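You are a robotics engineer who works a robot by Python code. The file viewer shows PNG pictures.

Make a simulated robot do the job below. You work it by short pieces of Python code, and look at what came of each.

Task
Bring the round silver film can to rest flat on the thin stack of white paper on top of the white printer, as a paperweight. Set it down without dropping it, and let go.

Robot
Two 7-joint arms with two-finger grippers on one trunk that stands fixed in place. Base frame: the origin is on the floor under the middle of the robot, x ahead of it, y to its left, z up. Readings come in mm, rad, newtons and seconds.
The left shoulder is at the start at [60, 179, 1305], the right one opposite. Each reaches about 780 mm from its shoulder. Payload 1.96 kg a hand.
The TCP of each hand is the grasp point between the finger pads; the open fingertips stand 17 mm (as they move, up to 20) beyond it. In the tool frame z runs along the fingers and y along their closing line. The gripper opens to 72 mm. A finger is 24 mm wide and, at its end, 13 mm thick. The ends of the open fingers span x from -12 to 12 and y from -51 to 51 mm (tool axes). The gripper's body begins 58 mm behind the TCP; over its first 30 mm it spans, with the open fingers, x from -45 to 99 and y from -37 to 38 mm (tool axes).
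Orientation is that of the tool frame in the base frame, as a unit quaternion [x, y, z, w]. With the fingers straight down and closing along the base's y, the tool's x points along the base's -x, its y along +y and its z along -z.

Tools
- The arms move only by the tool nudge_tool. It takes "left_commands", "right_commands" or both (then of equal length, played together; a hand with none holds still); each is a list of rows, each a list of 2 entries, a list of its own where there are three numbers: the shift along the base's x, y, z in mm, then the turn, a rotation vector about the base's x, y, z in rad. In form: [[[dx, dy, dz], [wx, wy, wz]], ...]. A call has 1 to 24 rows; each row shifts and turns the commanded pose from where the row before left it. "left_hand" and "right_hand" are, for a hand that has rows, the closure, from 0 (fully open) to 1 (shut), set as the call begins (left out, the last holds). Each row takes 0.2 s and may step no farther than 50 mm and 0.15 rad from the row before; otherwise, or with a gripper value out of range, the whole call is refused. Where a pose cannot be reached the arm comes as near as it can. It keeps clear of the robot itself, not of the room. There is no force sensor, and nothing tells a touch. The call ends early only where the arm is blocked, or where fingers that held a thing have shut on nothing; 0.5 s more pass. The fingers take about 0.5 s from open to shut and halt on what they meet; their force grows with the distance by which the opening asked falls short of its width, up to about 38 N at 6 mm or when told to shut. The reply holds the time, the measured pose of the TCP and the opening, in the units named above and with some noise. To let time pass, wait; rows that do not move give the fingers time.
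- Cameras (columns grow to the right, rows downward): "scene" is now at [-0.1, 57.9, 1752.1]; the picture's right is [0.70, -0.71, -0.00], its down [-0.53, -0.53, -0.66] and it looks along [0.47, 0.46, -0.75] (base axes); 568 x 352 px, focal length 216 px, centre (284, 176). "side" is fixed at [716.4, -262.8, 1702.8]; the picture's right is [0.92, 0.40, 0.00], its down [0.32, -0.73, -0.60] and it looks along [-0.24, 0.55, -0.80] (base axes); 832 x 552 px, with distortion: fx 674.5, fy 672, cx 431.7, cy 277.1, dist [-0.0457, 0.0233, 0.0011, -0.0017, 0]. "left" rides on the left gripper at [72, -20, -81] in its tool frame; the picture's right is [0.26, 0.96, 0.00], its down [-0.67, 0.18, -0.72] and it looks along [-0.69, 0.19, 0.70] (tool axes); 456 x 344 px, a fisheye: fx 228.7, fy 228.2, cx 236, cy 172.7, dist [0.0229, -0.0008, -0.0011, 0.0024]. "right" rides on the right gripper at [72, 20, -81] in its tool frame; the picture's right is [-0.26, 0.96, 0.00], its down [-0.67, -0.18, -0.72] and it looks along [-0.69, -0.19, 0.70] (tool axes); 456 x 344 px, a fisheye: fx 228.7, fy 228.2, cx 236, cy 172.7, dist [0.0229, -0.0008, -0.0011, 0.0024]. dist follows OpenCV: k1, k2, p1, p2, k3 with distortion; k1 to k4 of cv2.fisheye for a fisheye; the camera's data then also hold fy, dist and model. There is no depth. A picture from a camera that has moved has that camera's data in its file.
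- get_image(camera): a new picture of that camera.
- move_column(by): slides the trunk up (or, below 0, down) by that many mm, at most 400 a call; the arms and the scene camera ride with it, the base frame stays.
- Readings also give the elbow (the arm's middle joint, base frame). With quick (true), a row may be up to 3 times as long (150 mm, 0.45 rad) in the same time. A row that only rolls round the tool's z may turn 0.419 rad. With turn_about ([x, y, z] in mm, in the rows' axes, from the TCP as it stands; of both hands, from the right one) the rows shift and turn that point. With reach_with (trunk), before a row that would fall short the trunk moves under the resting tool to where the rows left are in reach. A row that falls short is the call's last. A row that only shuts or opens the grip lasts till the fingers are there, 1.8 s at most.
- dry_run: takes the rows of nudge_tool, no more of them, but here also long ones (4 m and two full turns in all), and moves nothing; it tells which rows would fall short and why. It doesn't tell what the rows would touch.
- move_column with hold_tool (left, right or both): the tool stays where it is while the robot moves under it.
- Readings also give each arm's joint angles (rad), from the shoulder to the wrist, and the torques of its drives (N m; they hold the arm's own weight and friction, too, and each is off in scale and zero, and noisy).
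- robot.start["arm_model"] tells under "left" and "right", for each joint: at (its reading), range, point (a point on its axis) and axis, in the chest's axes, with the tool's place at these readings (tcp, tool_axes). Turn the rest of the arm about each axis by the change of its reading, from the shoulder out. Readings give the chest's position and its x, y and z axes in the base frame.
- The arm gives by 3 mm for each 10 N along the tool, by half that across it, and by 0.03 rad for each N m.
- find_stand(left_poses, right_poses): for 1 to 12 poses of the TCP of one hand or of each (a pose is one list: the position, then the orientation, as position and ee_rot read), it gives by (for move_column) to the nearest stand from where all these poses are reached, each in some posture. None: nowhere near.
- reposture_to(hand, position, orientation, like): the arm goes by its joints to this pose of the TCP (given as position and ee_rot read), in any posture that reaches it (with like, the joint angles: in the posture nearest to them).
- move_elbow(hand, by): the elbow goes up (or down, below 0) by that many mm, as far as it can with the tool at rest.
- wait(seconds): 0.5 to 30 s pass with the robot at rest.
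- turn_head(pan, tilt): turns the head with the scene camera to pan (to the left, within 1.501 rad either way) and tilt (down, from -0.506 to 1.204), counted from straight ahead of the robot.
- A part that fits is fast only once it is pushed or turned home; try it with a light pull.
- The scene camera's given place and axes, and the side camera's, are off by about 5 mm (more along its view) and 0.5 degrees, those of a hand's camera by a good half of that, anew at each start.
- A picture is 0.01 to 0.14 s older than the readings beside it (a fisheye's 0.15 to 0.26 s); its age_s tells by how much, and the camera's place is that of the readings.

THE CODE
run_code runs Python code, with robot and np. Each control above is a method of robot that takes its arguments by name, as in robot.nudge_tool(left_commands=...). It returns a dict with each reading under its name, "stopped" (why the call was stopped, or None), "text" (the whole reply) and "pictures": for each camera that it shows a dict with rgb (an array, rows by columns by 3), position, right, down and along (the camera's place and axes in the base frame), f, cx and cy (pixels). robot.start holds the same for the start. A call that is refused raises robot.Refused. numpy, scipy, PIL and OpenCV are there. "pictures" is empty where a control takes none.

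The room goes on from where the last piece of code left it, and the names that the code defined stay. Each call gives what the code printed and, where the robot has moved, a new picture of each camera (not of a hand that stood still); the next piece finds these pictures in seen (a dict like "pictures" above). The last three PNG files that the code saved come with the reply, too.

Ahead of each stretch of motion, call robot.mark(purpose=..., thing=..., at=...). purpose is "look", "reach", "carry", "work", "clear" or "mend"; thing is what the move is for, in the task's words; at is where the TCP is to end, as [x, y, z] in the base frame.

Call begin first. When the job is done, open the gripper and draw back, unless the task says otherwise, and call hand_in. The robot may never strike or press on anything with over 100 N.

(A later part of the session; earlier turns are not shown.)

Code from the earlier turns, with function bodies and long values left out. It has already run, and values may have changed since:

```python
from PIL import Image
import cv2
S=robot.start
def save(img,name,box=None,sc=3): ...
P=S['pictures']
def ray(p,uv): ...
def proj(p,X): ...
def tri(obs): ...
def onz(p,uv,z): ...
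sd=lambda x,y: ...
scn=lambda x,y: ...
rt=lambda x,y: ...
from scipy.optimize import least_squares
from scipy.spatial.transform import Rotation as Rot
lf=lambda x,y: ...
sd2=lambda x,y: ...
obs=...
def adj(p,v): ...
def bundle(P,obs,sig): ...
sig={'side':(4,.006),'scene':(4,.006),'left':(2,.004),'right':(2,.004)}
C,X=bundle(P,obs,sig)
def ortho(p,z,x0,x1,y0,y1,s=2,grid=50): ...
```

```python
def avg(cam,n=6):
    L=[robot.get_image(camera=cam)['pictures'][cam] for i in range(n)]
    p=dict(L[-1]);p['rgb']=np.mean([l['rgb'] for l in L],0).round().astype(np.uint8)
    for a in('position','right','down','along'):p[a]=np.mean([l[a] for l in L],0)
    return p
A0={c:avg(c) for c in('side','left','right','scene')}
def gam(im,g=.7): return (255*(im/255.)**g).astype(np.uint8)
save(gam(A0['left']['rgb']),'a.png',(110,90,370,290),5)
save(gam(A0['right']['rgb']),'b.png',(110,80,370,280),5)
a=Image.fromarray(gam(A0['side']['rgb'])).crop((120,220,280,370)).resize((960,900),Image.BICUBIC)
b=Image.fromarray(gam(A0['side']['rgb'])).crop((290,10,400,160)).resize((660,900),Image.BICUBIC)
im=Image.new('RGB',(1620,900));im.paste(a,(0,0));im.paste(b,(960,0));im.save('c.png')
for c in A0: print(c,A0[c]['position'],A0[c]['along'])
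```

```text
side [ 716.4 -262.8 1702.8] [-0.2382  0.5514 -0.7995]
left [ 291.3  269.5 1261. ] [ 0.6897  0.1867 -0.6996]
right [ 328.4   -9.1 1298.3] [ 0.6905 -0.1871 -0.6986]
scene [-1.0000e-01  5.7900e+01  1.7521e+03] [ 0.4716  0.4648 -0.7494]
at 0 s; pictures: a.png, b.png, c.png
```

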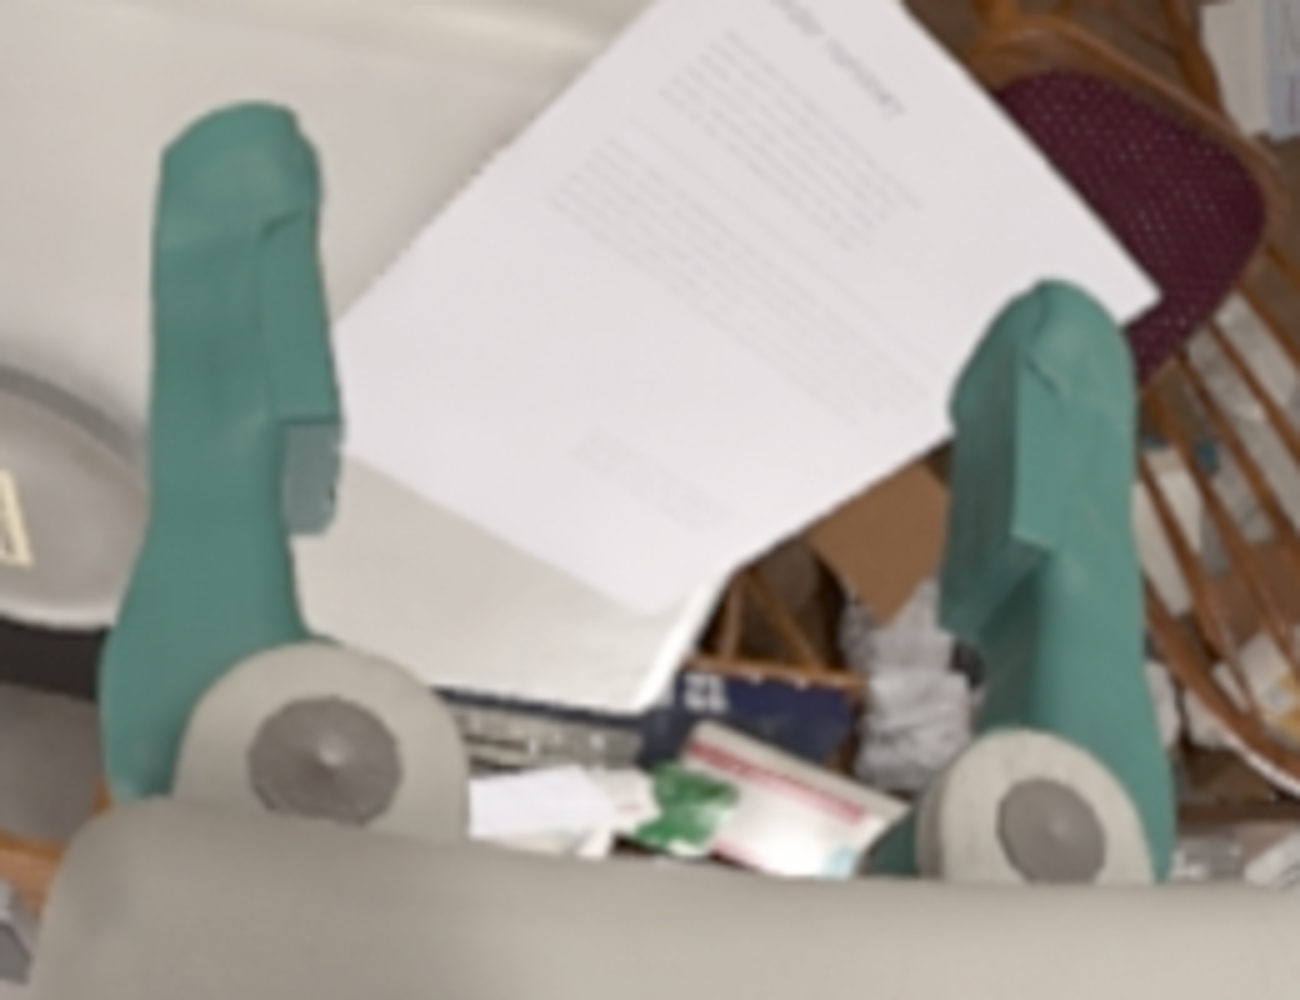

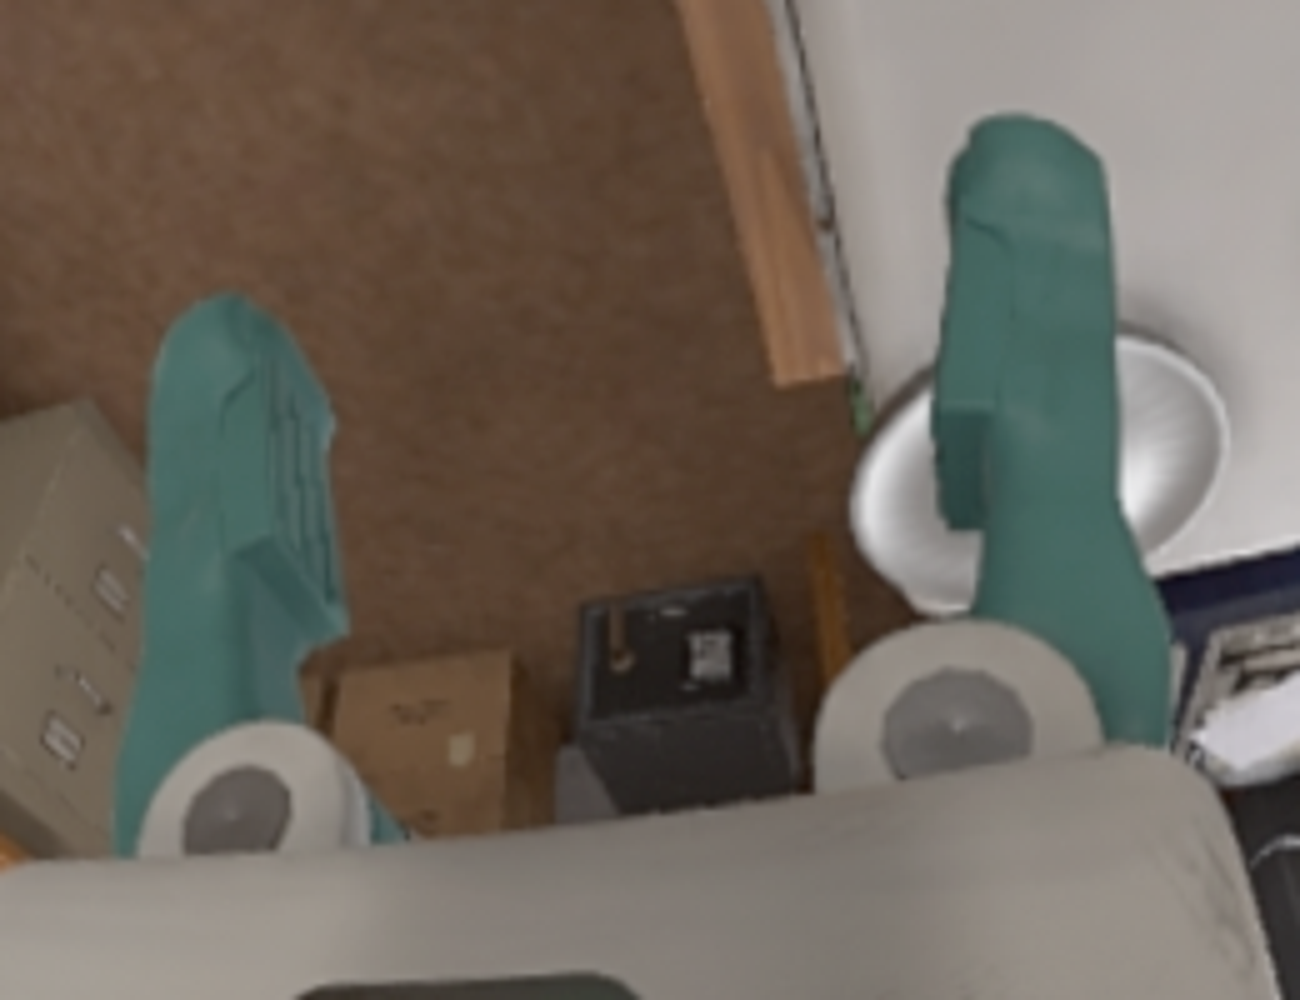

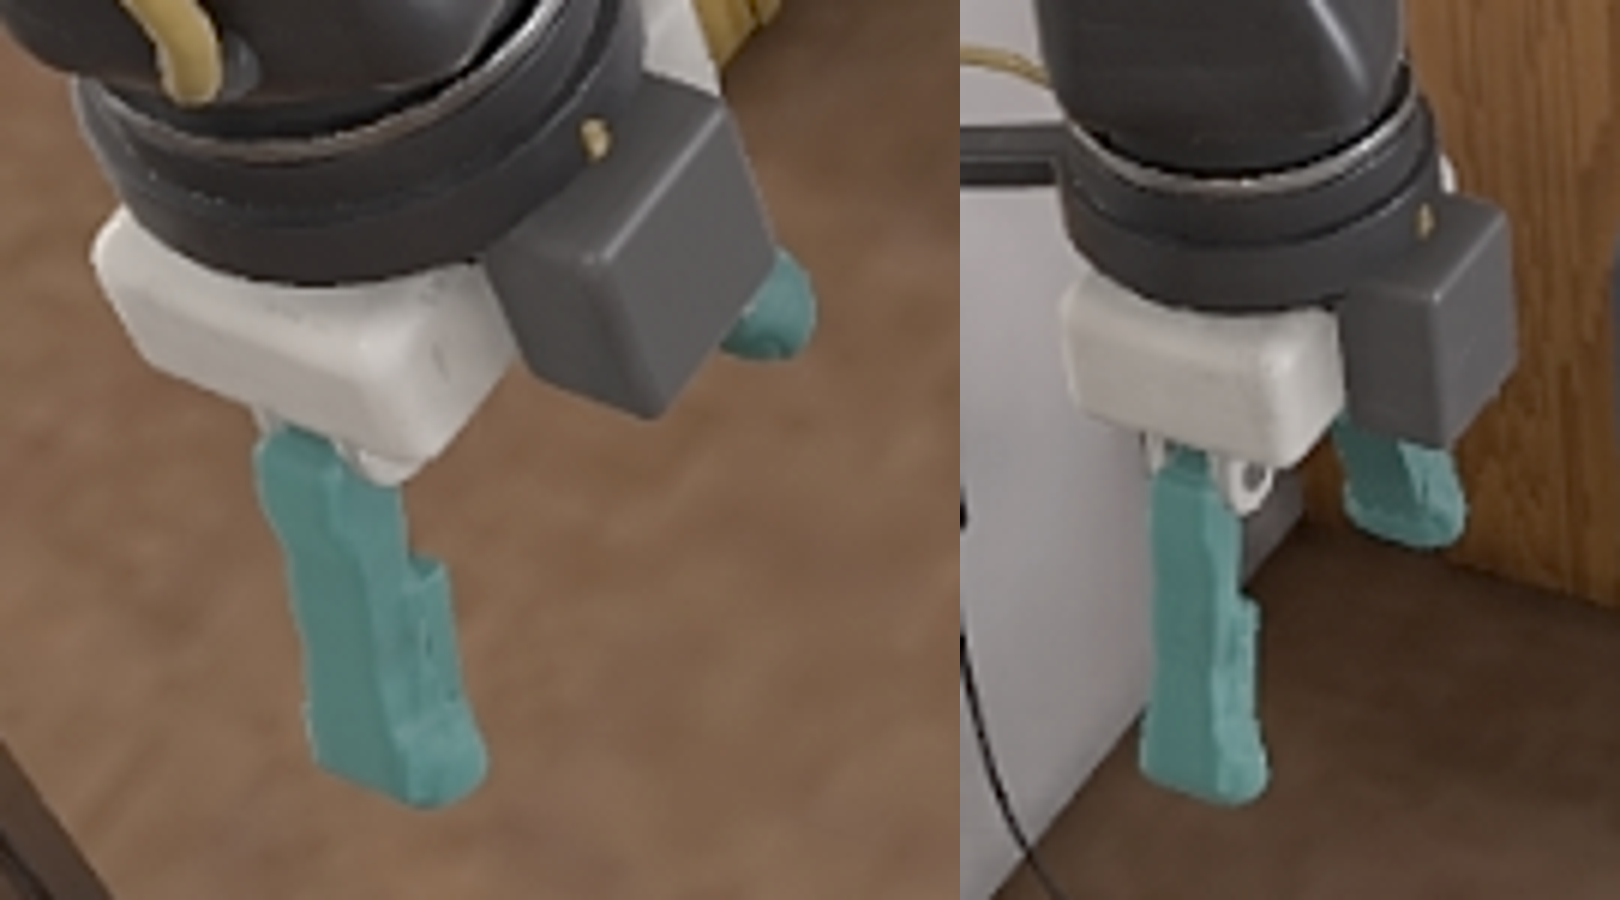

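```python
def toolcam(p,pos,q):
    R=Rot.from_quat(q).inv();c=dict(p);c['position']=R.apply(p['position']-np.array(pos))
    for a in('right','down','along'):c[a]=R.apply(p[a])
    return c
def mir(c):
    m=dict(c)
    for a in('position','right','down','along'):m[a]=c[a]*np.array([1,-1,1])
    return m
TL=toolcam(A0['left'],S['left_position'],S['left_ee_rot']);TR=toolcam(A0['right'],S['right_position'],S['right_ee_rot'])
print(TL['position'],TR['position'])
la=lambda x,y:(110+(x+.5)/5-.5,90+(y+.5)/5-.5)
ra=lambda x,y:(110+(x+.5)/5-.5,80+(y+.5)/5-.5)
for n,a,b in(('pivot',(325,763),(1052,831)),('pad heel +x',(334,418),(1013,535)),('pad heel -x',(333,528),(943,625)),('heel root',(281,421),(1056,548)),('notch',(303,212),(1026,358)),('notch2',(262,234),(1058,395)),('tip',(294,114),(1040,285))):
    print('L',n,tri([(mir(TL),la(*a)),(TL,la(*b))]))
for n,a,b in(('pivot',(957,725),(237,811)),('pad heel +x',(938,403),(273,536)),('pad heel -x',(945,522),(346,632)),('heel root',(993,405),(230,552)),('notch',(968,222),(256,368)),('tip',(972,128),(240,296))):
    print('R',n,tri([(TR,ra(*a)),(mir(TR),ra(*b))]))
for c in C: C[c]['rgb']=A0[c]['rgb']
ims=[ortho(C[c],958,610,860,-40,200,s=3,grid=20) for c in('side','left','right','scene')]
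Image.fromarray(np.vstack([np.hstack(ims[:2]),np.hstack(ims[2:])])).save('a.png')
```

```text
[ 72.56105504 -21.         -80.45503894] [ 72.76385464  19.7        -81.85463615]
L pivot (array([ 14.9,  22.6, -52.7]), [array([ 0.1, -0.8]), array([-0. ,  0.7])])
L pad heel +x (array([ 13.4,  26.4, -26.2]), [array([ 0.1, -0.5]), array([-0.1,  0.5])])
L pad heel -x (array([  2.3,  25.5, -27.4]), [array([ 0. , -0.1]), array([-0. ,  0.1])])
L heel root (array([ 13.9,  29.9, -27.5]), [array([ 0.2, -1.1]), array([-0.2,  1. ])])
L notch (array([13.8, 33.4, -4.1]), [array([ 0.2, -1. ]), array([-0.2,  0.9])])
L notch2 (array([13.6, 36. , -8. ]), [array([ 0.1, -0.6]), array([-0.1,  0.5])])
L tip (array([16. , 36.9,  6.1]), [array([0., 0.]), array([ 0., -0.])])
R pivot (array([ 15. ,  23.2, -48.9]), [array([-0.1, -0.4]), array([0. , 0.4])])
R pad heel +x (array([ 13.9,  26.8, -22.5]), [array([0.1, 0.7]), array([-0.1, -0.6])])
R pad heel -x (array([  0.7,  26.4, -22.8]), [array([0.1, 0.9]), array([-0.2, -0.8])])
R heel root (array([ 14.1,  30.6, -23.7]), [array([0.1, 0.4]), array([-0.1, -0.3])])
R notch (array([14.3, 33.8, -0.7]), [array([-0.2, -1. ]), array([0.2, 0.9])])
R tip (array([17.4, 36.8,  8.7]), [array([-0. , -0.2]), array([0. , 0.2])])
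at 0 s; pictures: a.png
```

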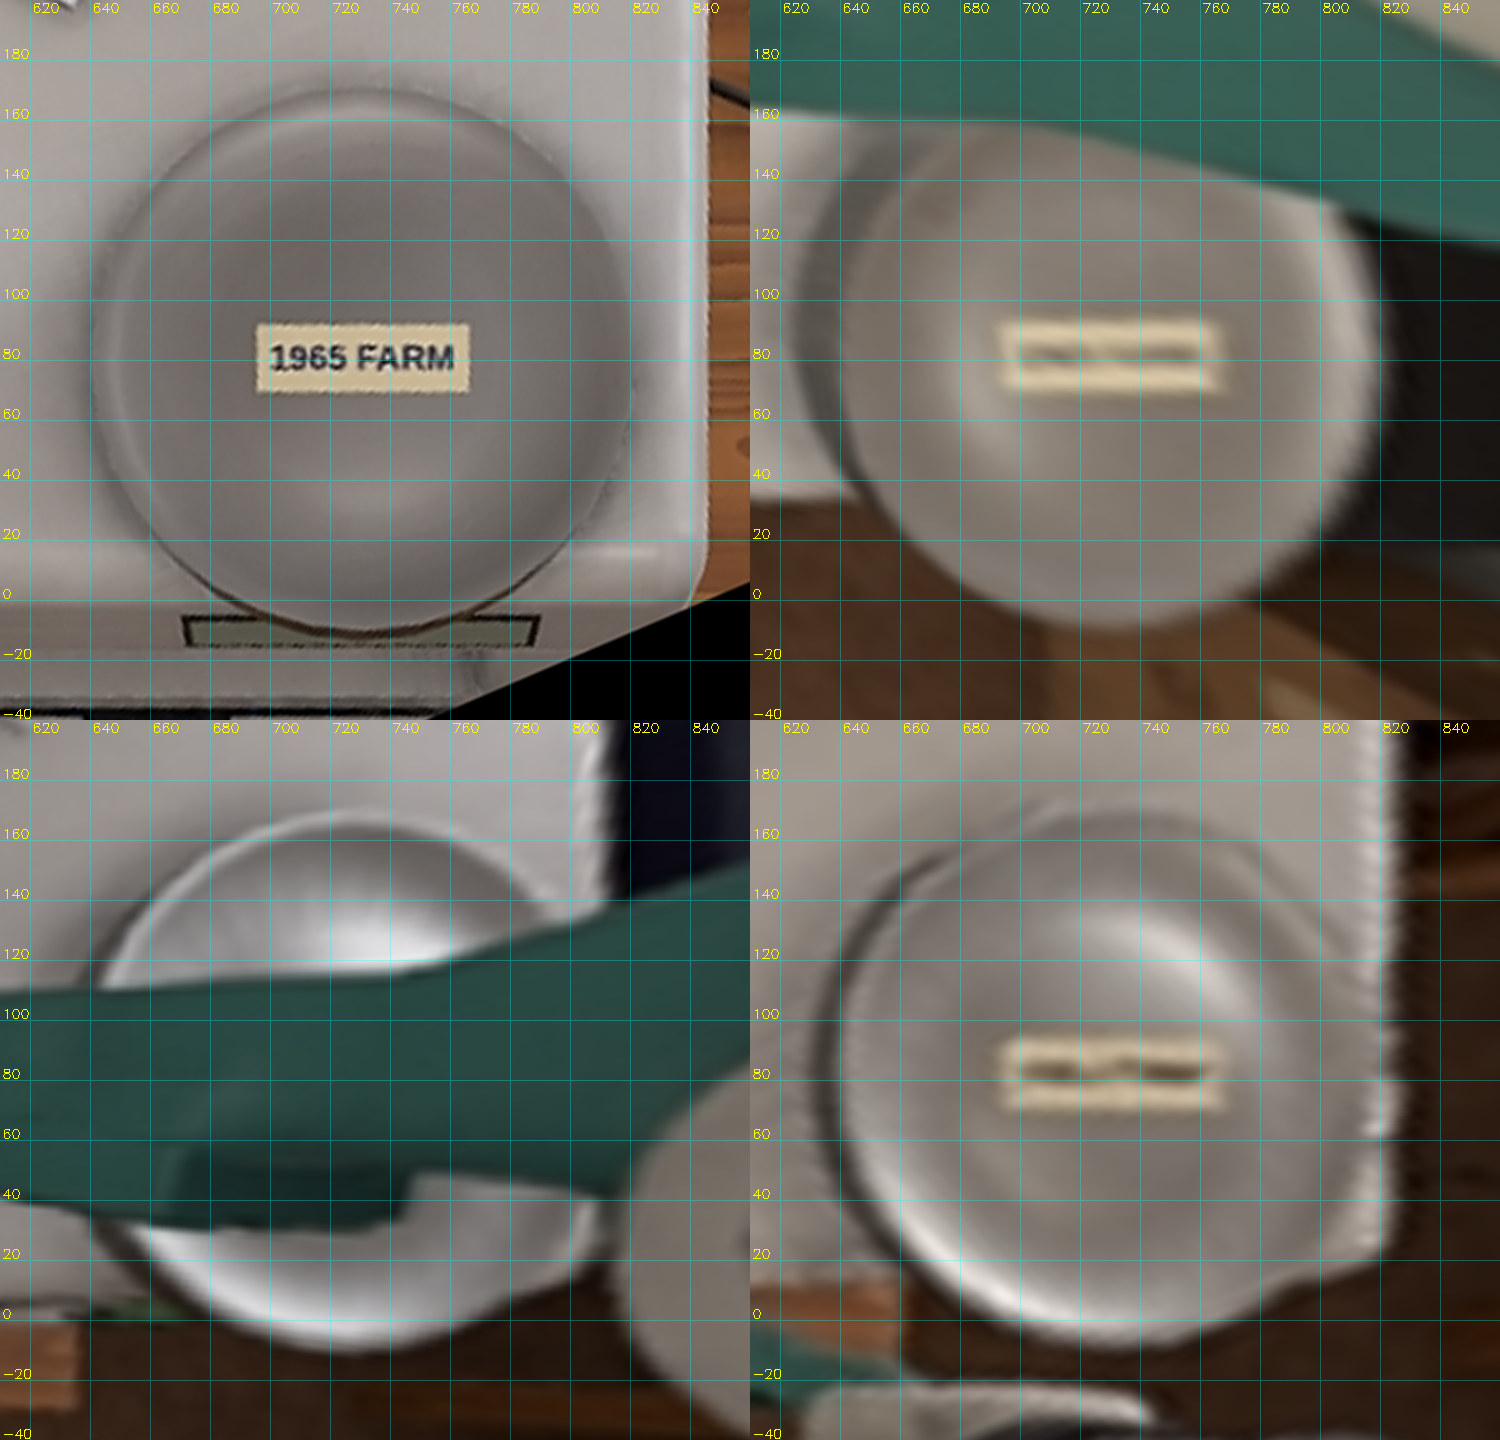

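```python
AM=S['arm_model']
def fk(side,q,chest):
    m=AM[side];R=np.eye(3);t=np.zeros(3);pts=[]
    for i in range(7):
        p=np.array(m['point'][i]);pts.append(R@p+t+chest)
        Ri=Rot.from_rotvec(np.array(m['axis'][i])*(q[i]-m['at'][i])).as_matrix()
        t=t+R@(p-Ri@p);R=R@Ri
    return R@np.array(m['tcp'])+t+chest,R@np.array(m['tool_axes']).T,np.array(pts)
def ik(side,p,R,chest,q0=None):
    m=AM[side];q0=np.array(m['at'] if q0 is None else q0);rg=np.array(m['range'])
    def f(q):
        a,b,_=fk(side,q,chest);return np.r_[a-p,300*Rot.from_matrix(b@R.as_matrix().T).as_rotvec(),.3*(q-q0)]
    s=least_squares(f,np.clip(q0,rg[:,0]+1e-3,rg[:,1]-1e-3),bounds=(rg[:,0],rg[:,1]))
    return s.x,np.linalg.norm(s.fun[:6])
R0=Rot.from_quat([0,1,0,0]);rad=np.radians
def Rx(a):return Rot.from_rotvec([rad(a),0,0])
def Ry(a):return Rot.from_rotvec([0,rad(a),0])
def Rz(a):return Rot.from_rotvec([0,0,rad(a)])
def splay(w): return 16.5-(72-w)*0.5
def fpts(w,sg,r=4.):
    # centres of corner spheres of the finger on the tool's sg*y side; finger frame: a along, b outward
    s=rad(splay(w));piv=np.array([0,23*sg,-51.]);f=np.array([0,sg*np.sin(s),np.cos(s)]);o=np.array([0,sg*np.cos(s),-np.sin(s)])
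    return np.array([piv+f*(70.5-r)+o*b+np.array([x,0,0]) for b in(-4.3+r,8.7-r) for x in(12-r,r-12)]),o
def grasp(side,c,zlow,w,al,rho,psi,gap=0,Rc=90.5,r=4.):
    sg=1 if side=='left' else -1
    R=Rz(psi)*Rx(-sg*rho)*Ry(-al)*Rx(-sg*splay(w))*R0
    k=R.apply(fpts(w,sg)[0][0])
    tgt=np.r_[c,zlow+r]+Rz(psi).apply([0,sg*(Rc+r+gap),0])
    return tgt-k,R
print(fpts(72,1)[0])
for al in(40,44):
  for c,psi in(((731,80.5),0),((572,351),5)):
    for side in('left','right'):
        sg=1 if side=='left' else -1
        p,R=grasp(side,c,944,62,al,7,psi)
        ch=np.array([2,2,1104.]);q,e=ik(side,p,R,ch);pts=fk(side,q,ch)[2]
        print(al,c,side,p.round(1),'q',q.round(2),round(e,1),'wrist',pts[5].round(),np.linalg.norm(pts[5]-pts[1]).round(),'cam',(p+R.apply([72,-20*sg,-81])).round(),'other',(p+R.apply(fpts(62,-sg)[0]))[[0,2]].round().tolist())
a=Image.fromarray(gam(A0['side']['rgb'])).crop((235,0,395,110)).resize((1280,880),Image.BICUBIC);a.save('a.png')
save(gam(A0['scene']['rgb']),'b.png',(385,200,465,275),12)
print((proj(C['side'],C['left']['position'])-[235,0])*8,(proj(C['scene'],C['right']['position'])-[385,200])*12)
```

```text
[[ 8.         41.5993745  12.84671697]
 [-8.         41.5993745  12.84671697]
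 [ 8.         46.39347318 11.42664025]
 [-8.         46.39347318 11.42664025]]
40 (731, 80.5) left [723.6 145.4 973.1] q [ 0.18  1.04  0.28  1.    0.3   0.46 -0.37] 0.0 wrist [ 605.  200. 1109.] 545.0 cam [615. 144. 991.] other [[722.0, 106.0, 967.0], [721.0, 102.0, 970.0]]
40 (731, 80.5) right [723.6  15.6 973.1] q [-0.23  1.12  0.05  0.82  0.21  0.45  0.05] 0.0 wrist [ 605.  -39. 1109.] 562.0 cam [615.  17. 991.] other [[722.0, 55.0, 967.0], [721.0, 59.0, 970.0]]
40 (572, 351) left [558.9 415.  973.1] q [ 1.02  0.8   0.52  1.54  0.58  0.54 -1.11] 0.0 wrist [ 436.  459. 1109.] 468.0 cam [451. 404. 991.] other [[561.0, 376.0, 967.0], [560.0, 371.0, 970.0]]
40 (572, 351) right [570.2 285.7 973.1] q [-0.91  1.14 -0.3   0.82  0.04  0.47  0.75] 0.0 wrist [ 457.  221. 1109.] 562.0 cam [462. 277. 991.] other [[565.0, 324.0, 967.0], [563.0, 329.0, 970.0]]
44 (731, 80.5) left [722.1 145.4 972.5] q [ 0.23  1.02  0.36  1.1   0.28  0.33 -0.43] 0.0 wrist [ 594.  199. 1100.] 534.0 cam [612. 143. 983.] other [[721.0, 106.0, 967.0], [720.0, 102.0, 969.0]]
44 (731, 80.5) right [722.1  15.6 972.5] q [-0.21  1.08  0.09  0.94  0.16  0.31  0.06] 0.0 wrist [ 594.  -38. 1099.] 552.0 cam [612.  18. 983.] other [[721.0, 55.0, 967.0], [720.0, 59.0, 969.0]]
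44 (572, 351) left [557.5 414.8 972.5] q [ 1.17  0.86  0.71  1.59  0.48  0.43 -1.12] 0.0 wrist [ 425.  457. 1099.] 458.0 cam [448. 403. 983.] other [[560.0, 376.0, 967.0], [559.0, 371.0, 969.0]]
44 (572, 351) right [568.8 285.6 972.5] q [-0.98  1.13 -0.39  0.91  0.04  0.37  0.8 ] 0.0 wrist [ 446.  221. 1099.] 555.0 cam [459. 278. 983.] other [[564.0, 324.0, 967.0], [563.0, 329.0, 969.0]]
[308.07083955 364.93022385] [334.39007997 571.9894171 ]
at 0 s; pictures: a.png, b.png
```

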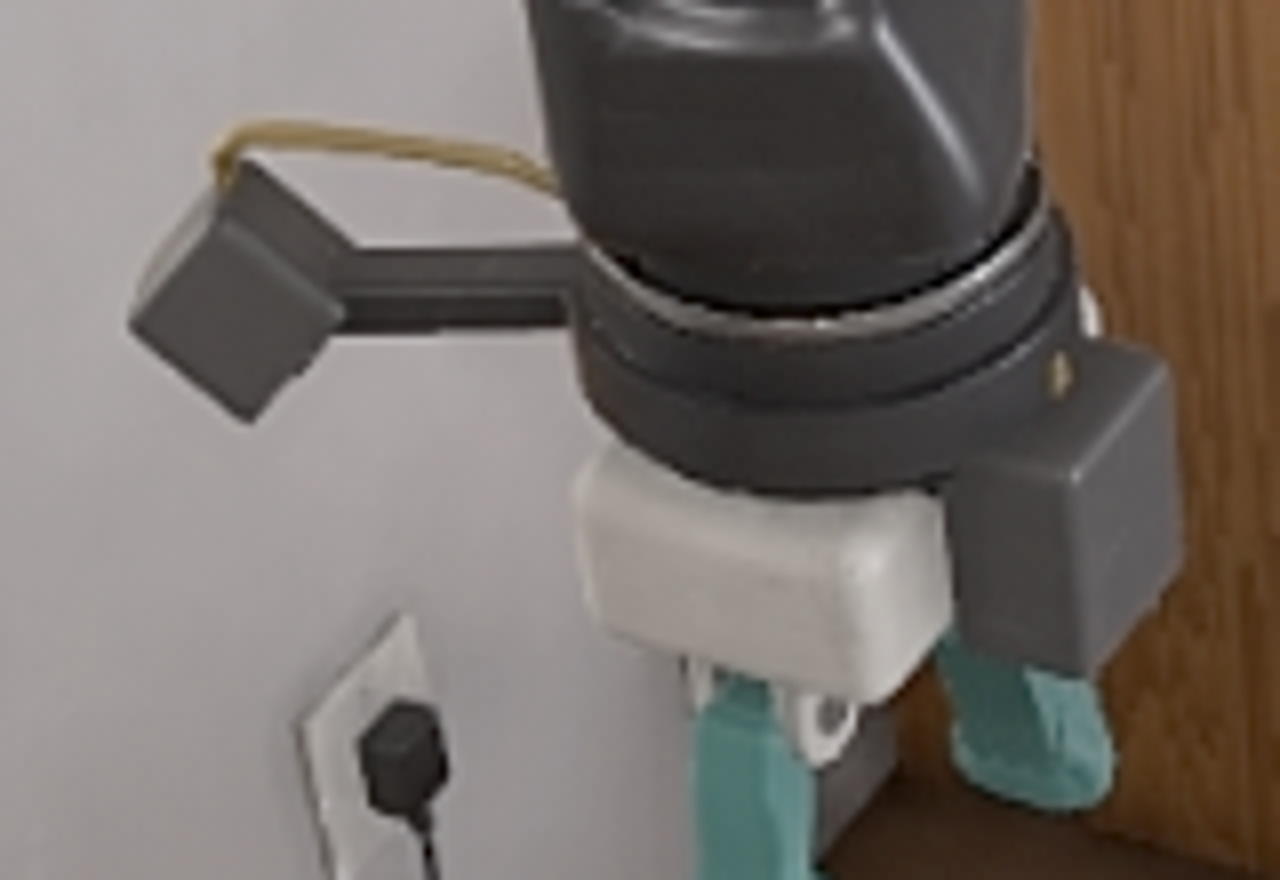

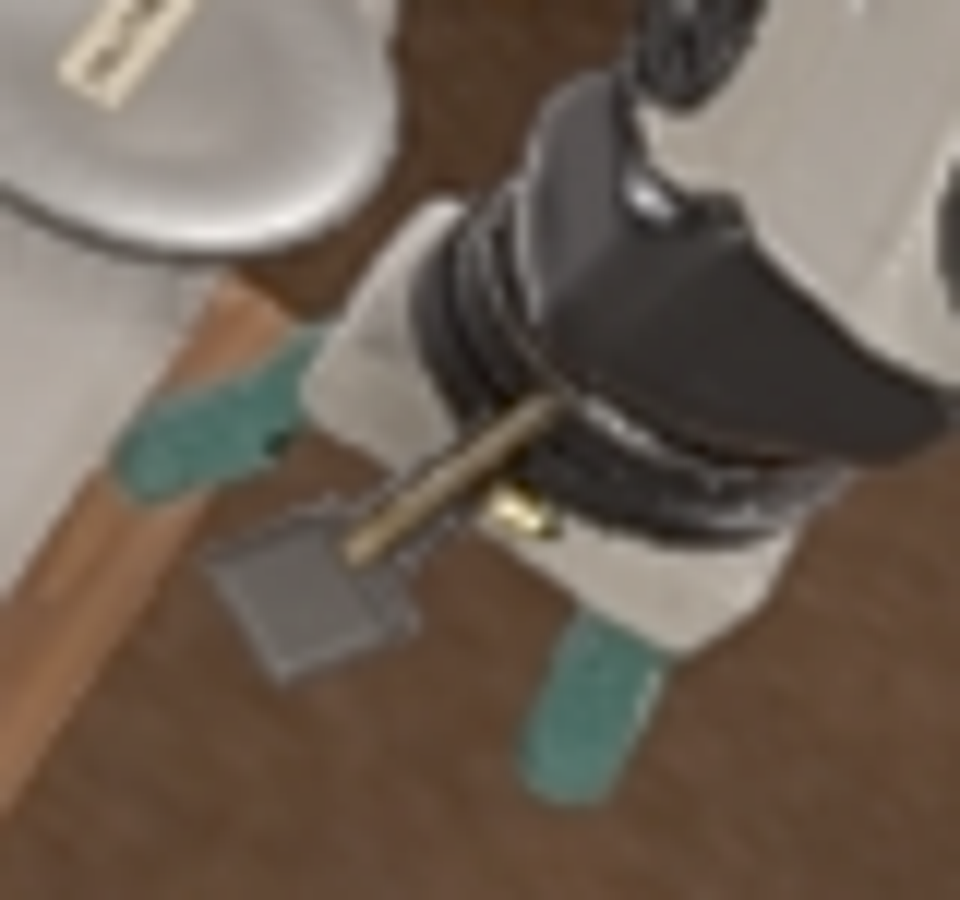

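```python
W,AL,RHO=62,43,6
c0=np.array([731,80.5]);c1=np.array([574,352.])
def ease(n):
    t=np.arange(n+1)/n;return (1-np.cos(np.pi*t))/2
def rows(poses):
    return [[(b[0]-a[0]).tolist(),(b[1]*a[1].inv()).as_rotvec().tolist()] for a,b in zip(poses[:-1],poses[1:])]
def line(a,b,n):
    w=(b[1]*a[1].inv()).as_rotvec()
    return [(a[0]+s*(b[0]-a[0]),Rot.from_rotvec(s*w)*a[1]) for s in ease(n)]
cmd={s:(np.array(S[s+'_position']),Rot.from_quat(S[s+'_ee_rot'])) for s in('left','right')}
seq={s:[cmd[s],grasp(s,c0,944+235,W,AL,RHO,0,gap=12),grasp(s,c0,944+200,W,AL,RHO,0,gap=8),grasp(s,c0,944+200,W,AL,RHO,0,gap=0),grasp(s,c0,944+200,W,AL,RHO,0,gap=-5),grasp(s,c0,944+225,W,AL,RHO,0,gap=-5),grasp(s,c1,944+225,W,AL,RHO,5,gap=-5),grasp(s,c1,944+200,W,AL,RHO,5,gap=-5)] for s in cmd}
r=robot.dry_run(left_commands=rows(seq['left']),right_commands=rows(seq['right']))
print(r['text'])
```

```text
every row is in reach
at 0 s; pictures: scene, side
```

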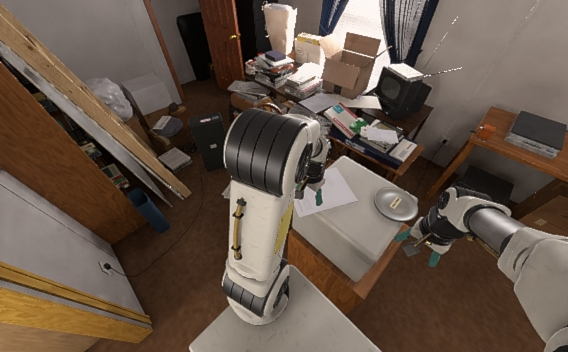

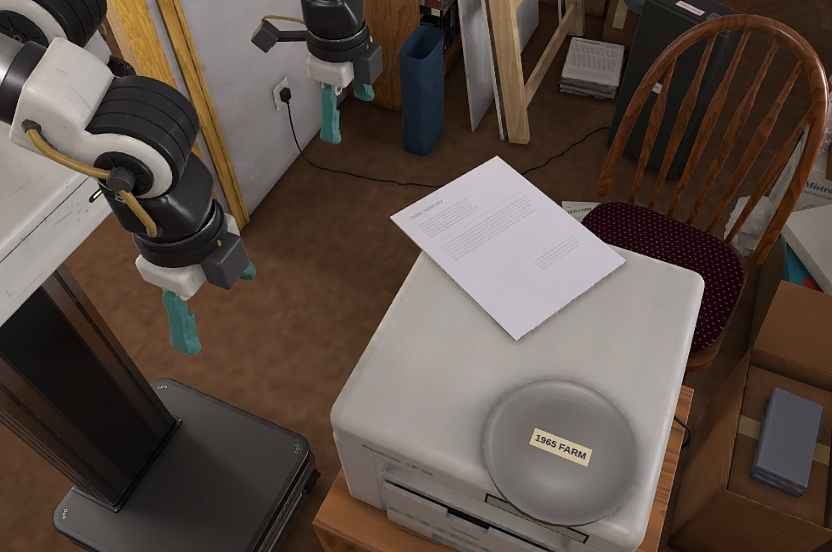

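```python
def go(paths,**kw):
    global last
    r=robot.nudge_tool(**{s+'_commands':rows(p) for s,p in paths.items()},**kw)
    for s,p in paths.items(): cmd[s]=p[-1]
    last=r;rep(r);return r
def rep(r):
    print('t',r['time'],'stopped',r['stopped'],'chest',r['chest position'])
    for s in cmd:
        print(s,r[s+'_position'],'err',(np.array(r[s+'_position'])-cmd[s][0]).round(1),np.degrees((Rot.from_quat(r[s+'_ee_rot'])*cmd[s][1].inv()).as_rotvec()).round(2),'w',r[s+'_grip_width'],'\n   q',r[s+'_joint angles'],'tau',r[s+'_joint torques'],'elbow',r[s+'_elbow'])
hov={s:grasp(s,c0-[15,0],944+245,W,AL,RHO,0,gap=14) for s in cmd}
robot.mark(purpose='reach',thing='round silver film can',at=grasp('right',c0,944,W,AL,RHO,0)[0].tolist())
r=go({s:line(cmd[s],hov[s],14) for s in cmd},left_hand=0.14,right_hand=0.14)
if r['stopped'] is None and all(np.linalg.norm(np.array(r[s+'_position'])-cmd[s][0])<6 for s in cmd):
    A1={c:avg(c,3) for c in('side','left','right','scene')};r1=r
    r=robot.move_column(by=-200)
    for s in cmd: cmd[s]=(cmd[s][0]-[0,0,200],cmd[s][1])
    rep(r);r2=r
```

```text
t 4.0 stopped None chest [5.0, 0.3, 1304.5]
left [706.0, 157.4, 1218.7] err [-1.5 -1.6  1.5] [-0.04 -0.13 -0.05] w 61.9 
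   q [0.216, 0.845, 0.262, 1.213, 0.429, 0.401, -0.489] tau [-0.08, -15.24, 0.62, -6.69, 0.07, -0.41, 0.04] elbow [280.7, 216.4, 1459.6]
right [705.5, 0.9, 1217.6] err [-2.  -1.1  0.4] [-0.12  0.11  0.14] w 61.9 
   q [-0.243, 0.895, 0.0, 1.096, 0.293, 0.363, -0.026] tau [0.15, -17.98, 0.26, -8.11, 0.19, -0.71, -0.19] elbow [286.5, -123.5, 1447.3]
t 7.1 stopped None chest [3.1, 0.5, 1104.6]
left [705.2, 156.9, 1017.8] err [-2.3 -2.1  0.6] [-0.15 -0.13 -0.09] w 61.9 
   q [0.209, 0.843, 0.253, 1.213, 0.438, 0.403, -0.494] tau [-0.01, -15.13, 0.82, -6.62, 0.13, -0.45, -0.02] elbow [283.4, 216.1, 1256.5]
right [705.4, 2.7, 1018.1] err [-2.1  0.7  0.9] [-0.12  0.11  0.14] w 61.9 
   q [-0.25, 0.895, -0.012, 1.093, 0.312, 0.367, -0.038] tau [0.29, -18.09, 0.22, -8.05, 0.19, -0.74, -0.22] elbow [285.4, -121.8, 1246.7]
at 7 s; pictures: scene, right, left, side
```

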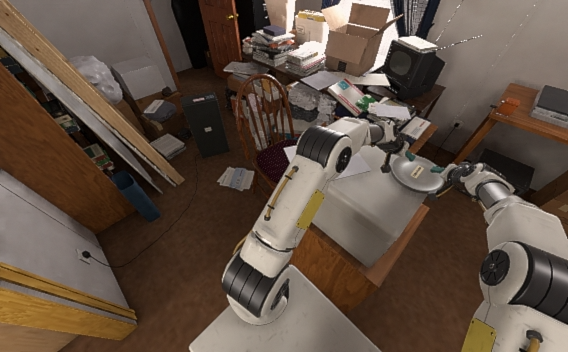

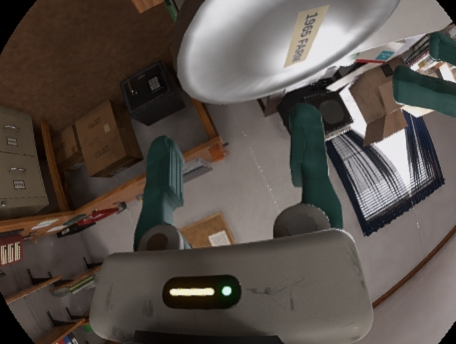

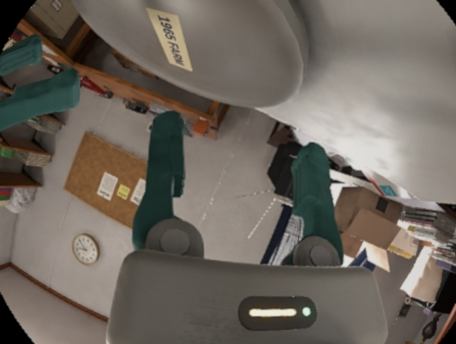

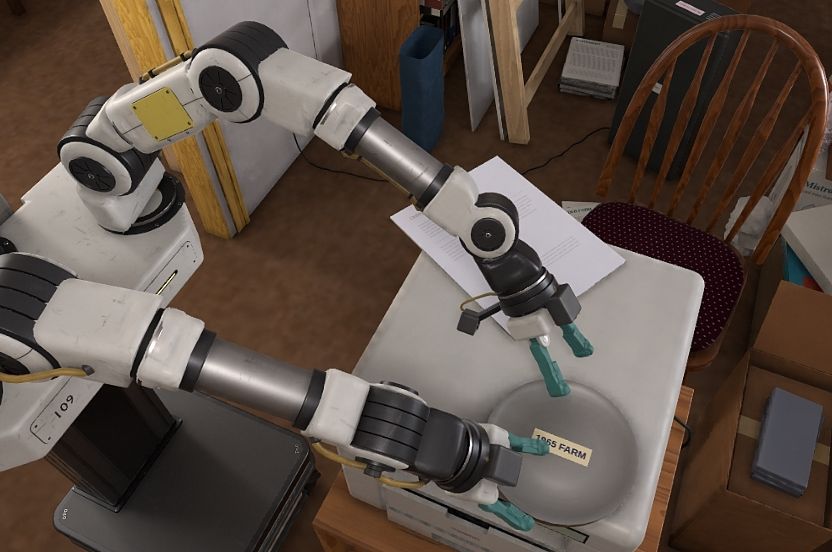

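```python
A2={c:avg(c,5) for c in('side','left','right','scene')}
def circ(c,R,z,n=90):
    a=np.linspace(0,2*np.pi,n,endpoint=False);return np.c_[c[0]+R*np.cos(a),c[1]+R*np.sin(a),np.full(n,z)]
def show(p,name,box,sc,pts=(),g=.75):
    im=np.array(Image.fromarray(gam(p['rgb'],g)).crop(box).resize(((box[2]-box[0])*sc,(box[3]-box[1])*sc),Image.BICUBIC))
    for Q,col in pts:
        for u in np.atleast_2d(proj(p,Q)):
            cv2.circle(im,(int((u[0]-box[0]+.5)*sc),int((u[1]-box[1]+.5)*sc)),1,col,-1)
    Image.fromarray(im).save(name)
pp=[(circ(c0,90.5,958),(255,0,0)),(circ(c0,90.5,942),(0,0,255))]
show(A2['right'],'a.png',(130,0,456,200),5,pp)
show(A2['left'],'b.png',(0,0,350,200),5,pp)
show(A2['side'],'c.png',(440,290,660,552),5)
```

```text
at 7 s; pictures: a.png, b.png, c.png
```

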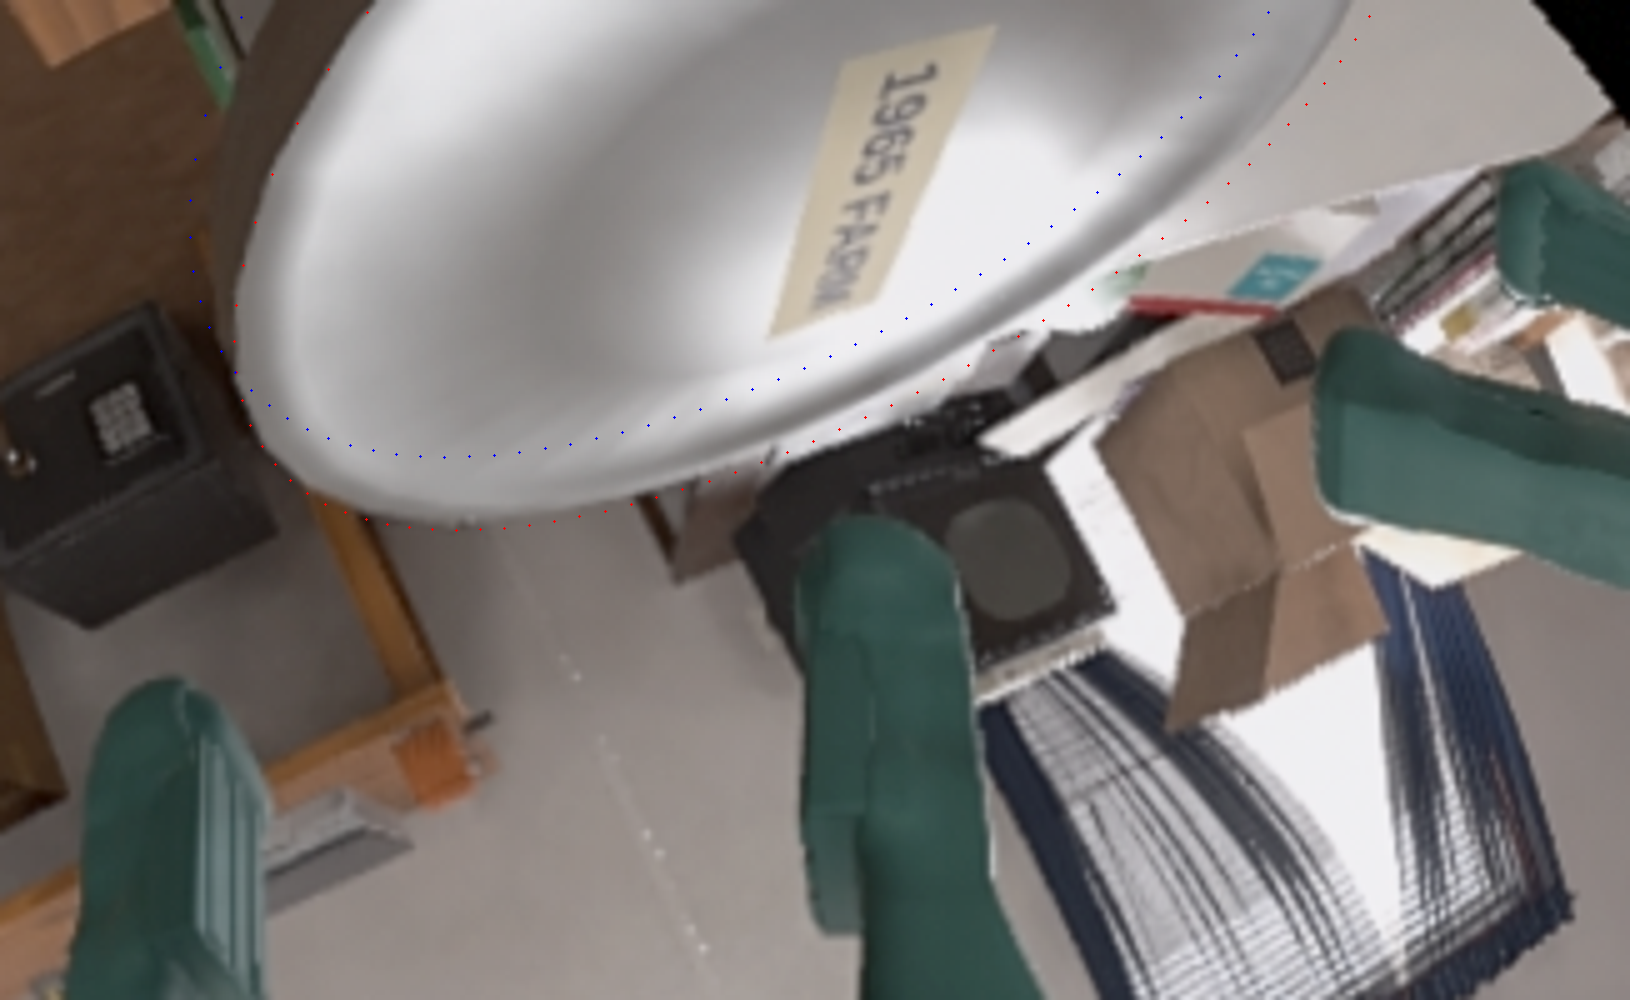

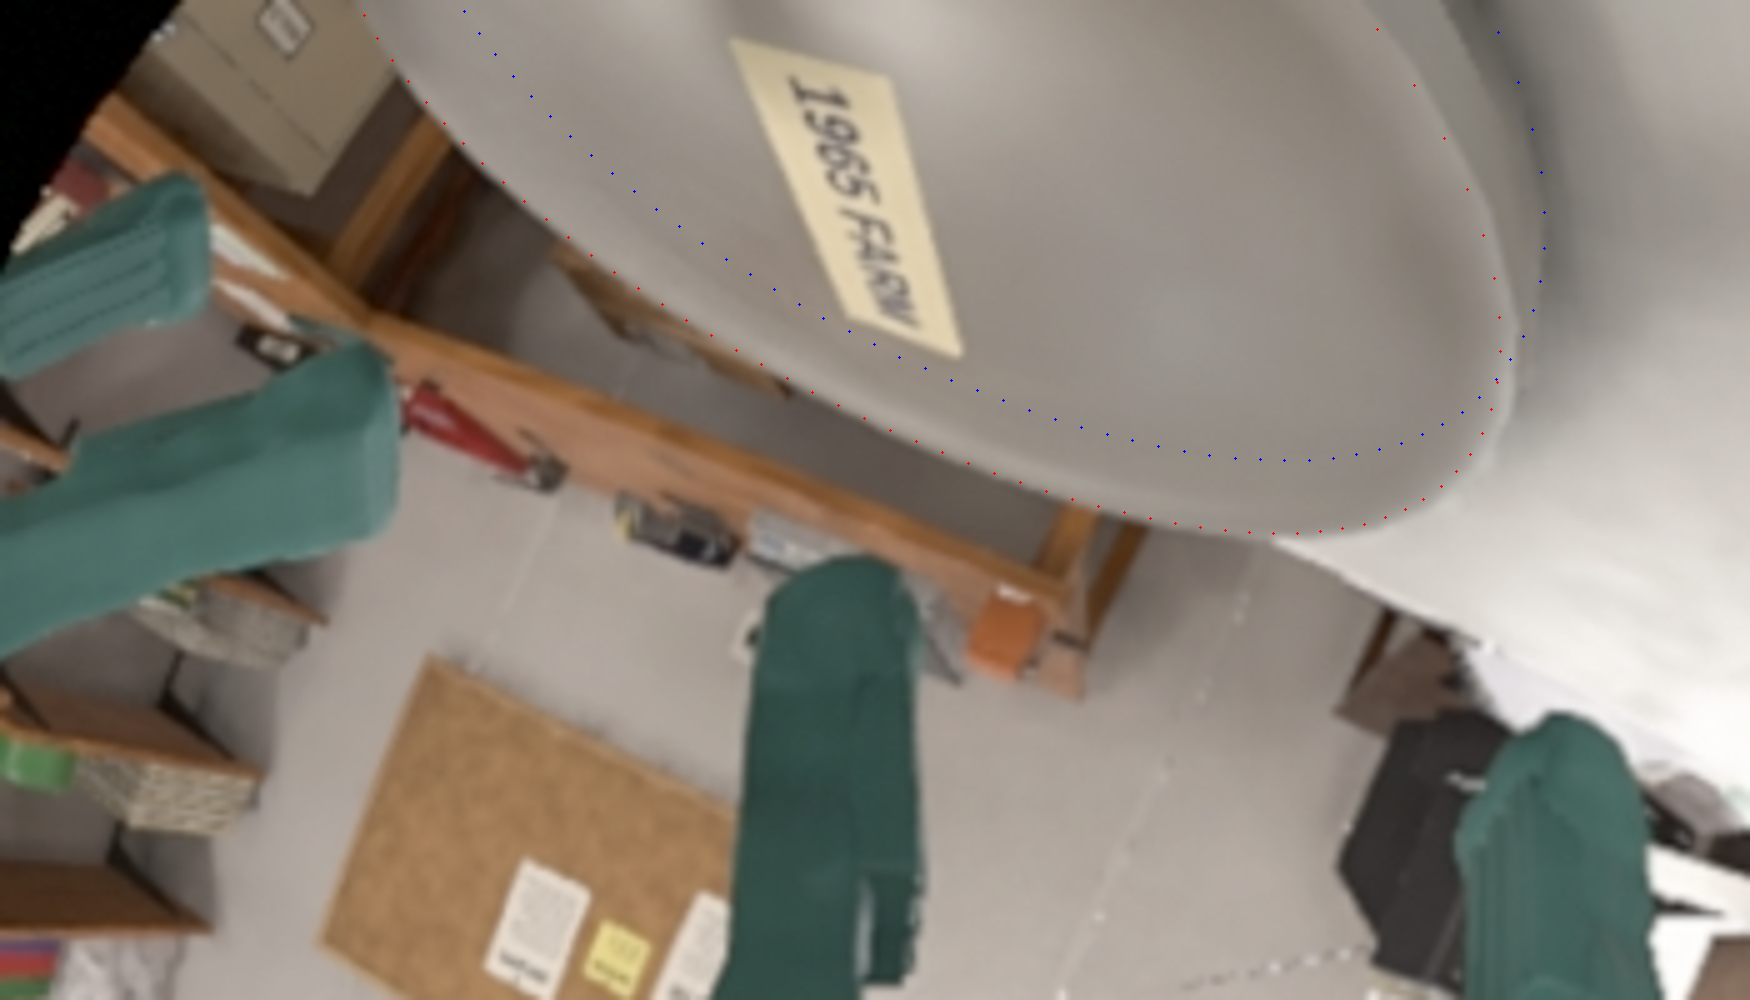

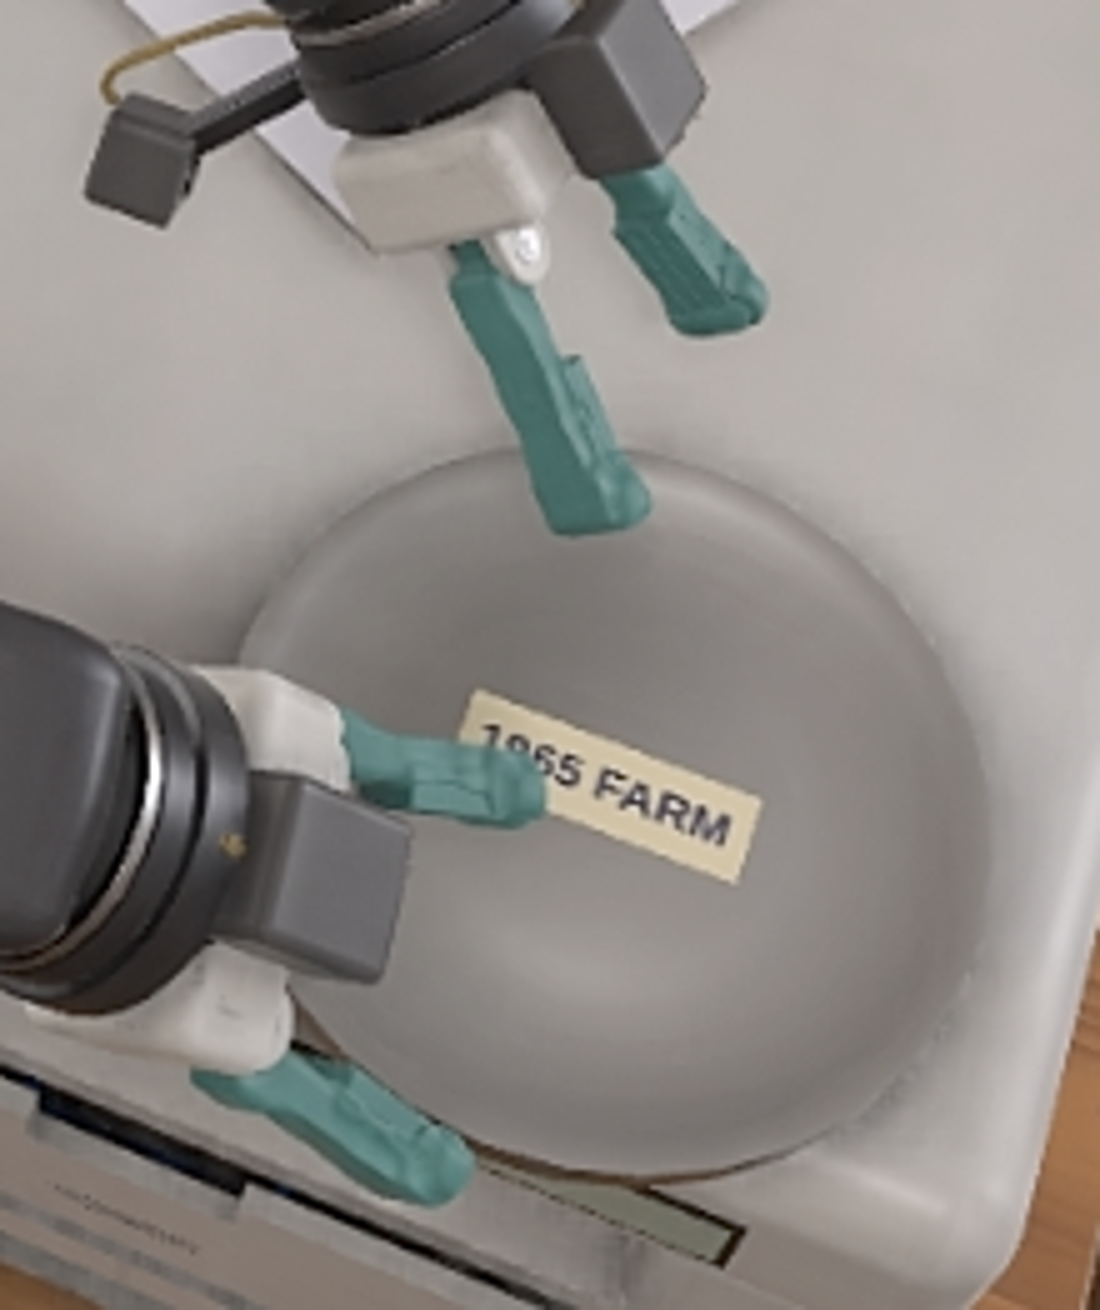

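```python
show(A1['right'],'a.png',(130,0,456,200),5)
show(A1['left'],'b.png',(100,0,456,200),5)
def fo(side,r):
    p=np.array(r[side+'_position']);R=Rot.from_quat(r[side+'_ee_rot']);w=r[side+'_grip_width']
    return np.vstack([p+R.apply(fpts(w,sg)[0]) for sg in(1,-1)])
show(A1['side'],'c.png',(480,170,760,470),5,[(fo('left',r1),(255,0,0)),(fo('right',r1),(255,0,0))])
```

```text
at 7 s; pictures: a.png, b.png, c.png
```

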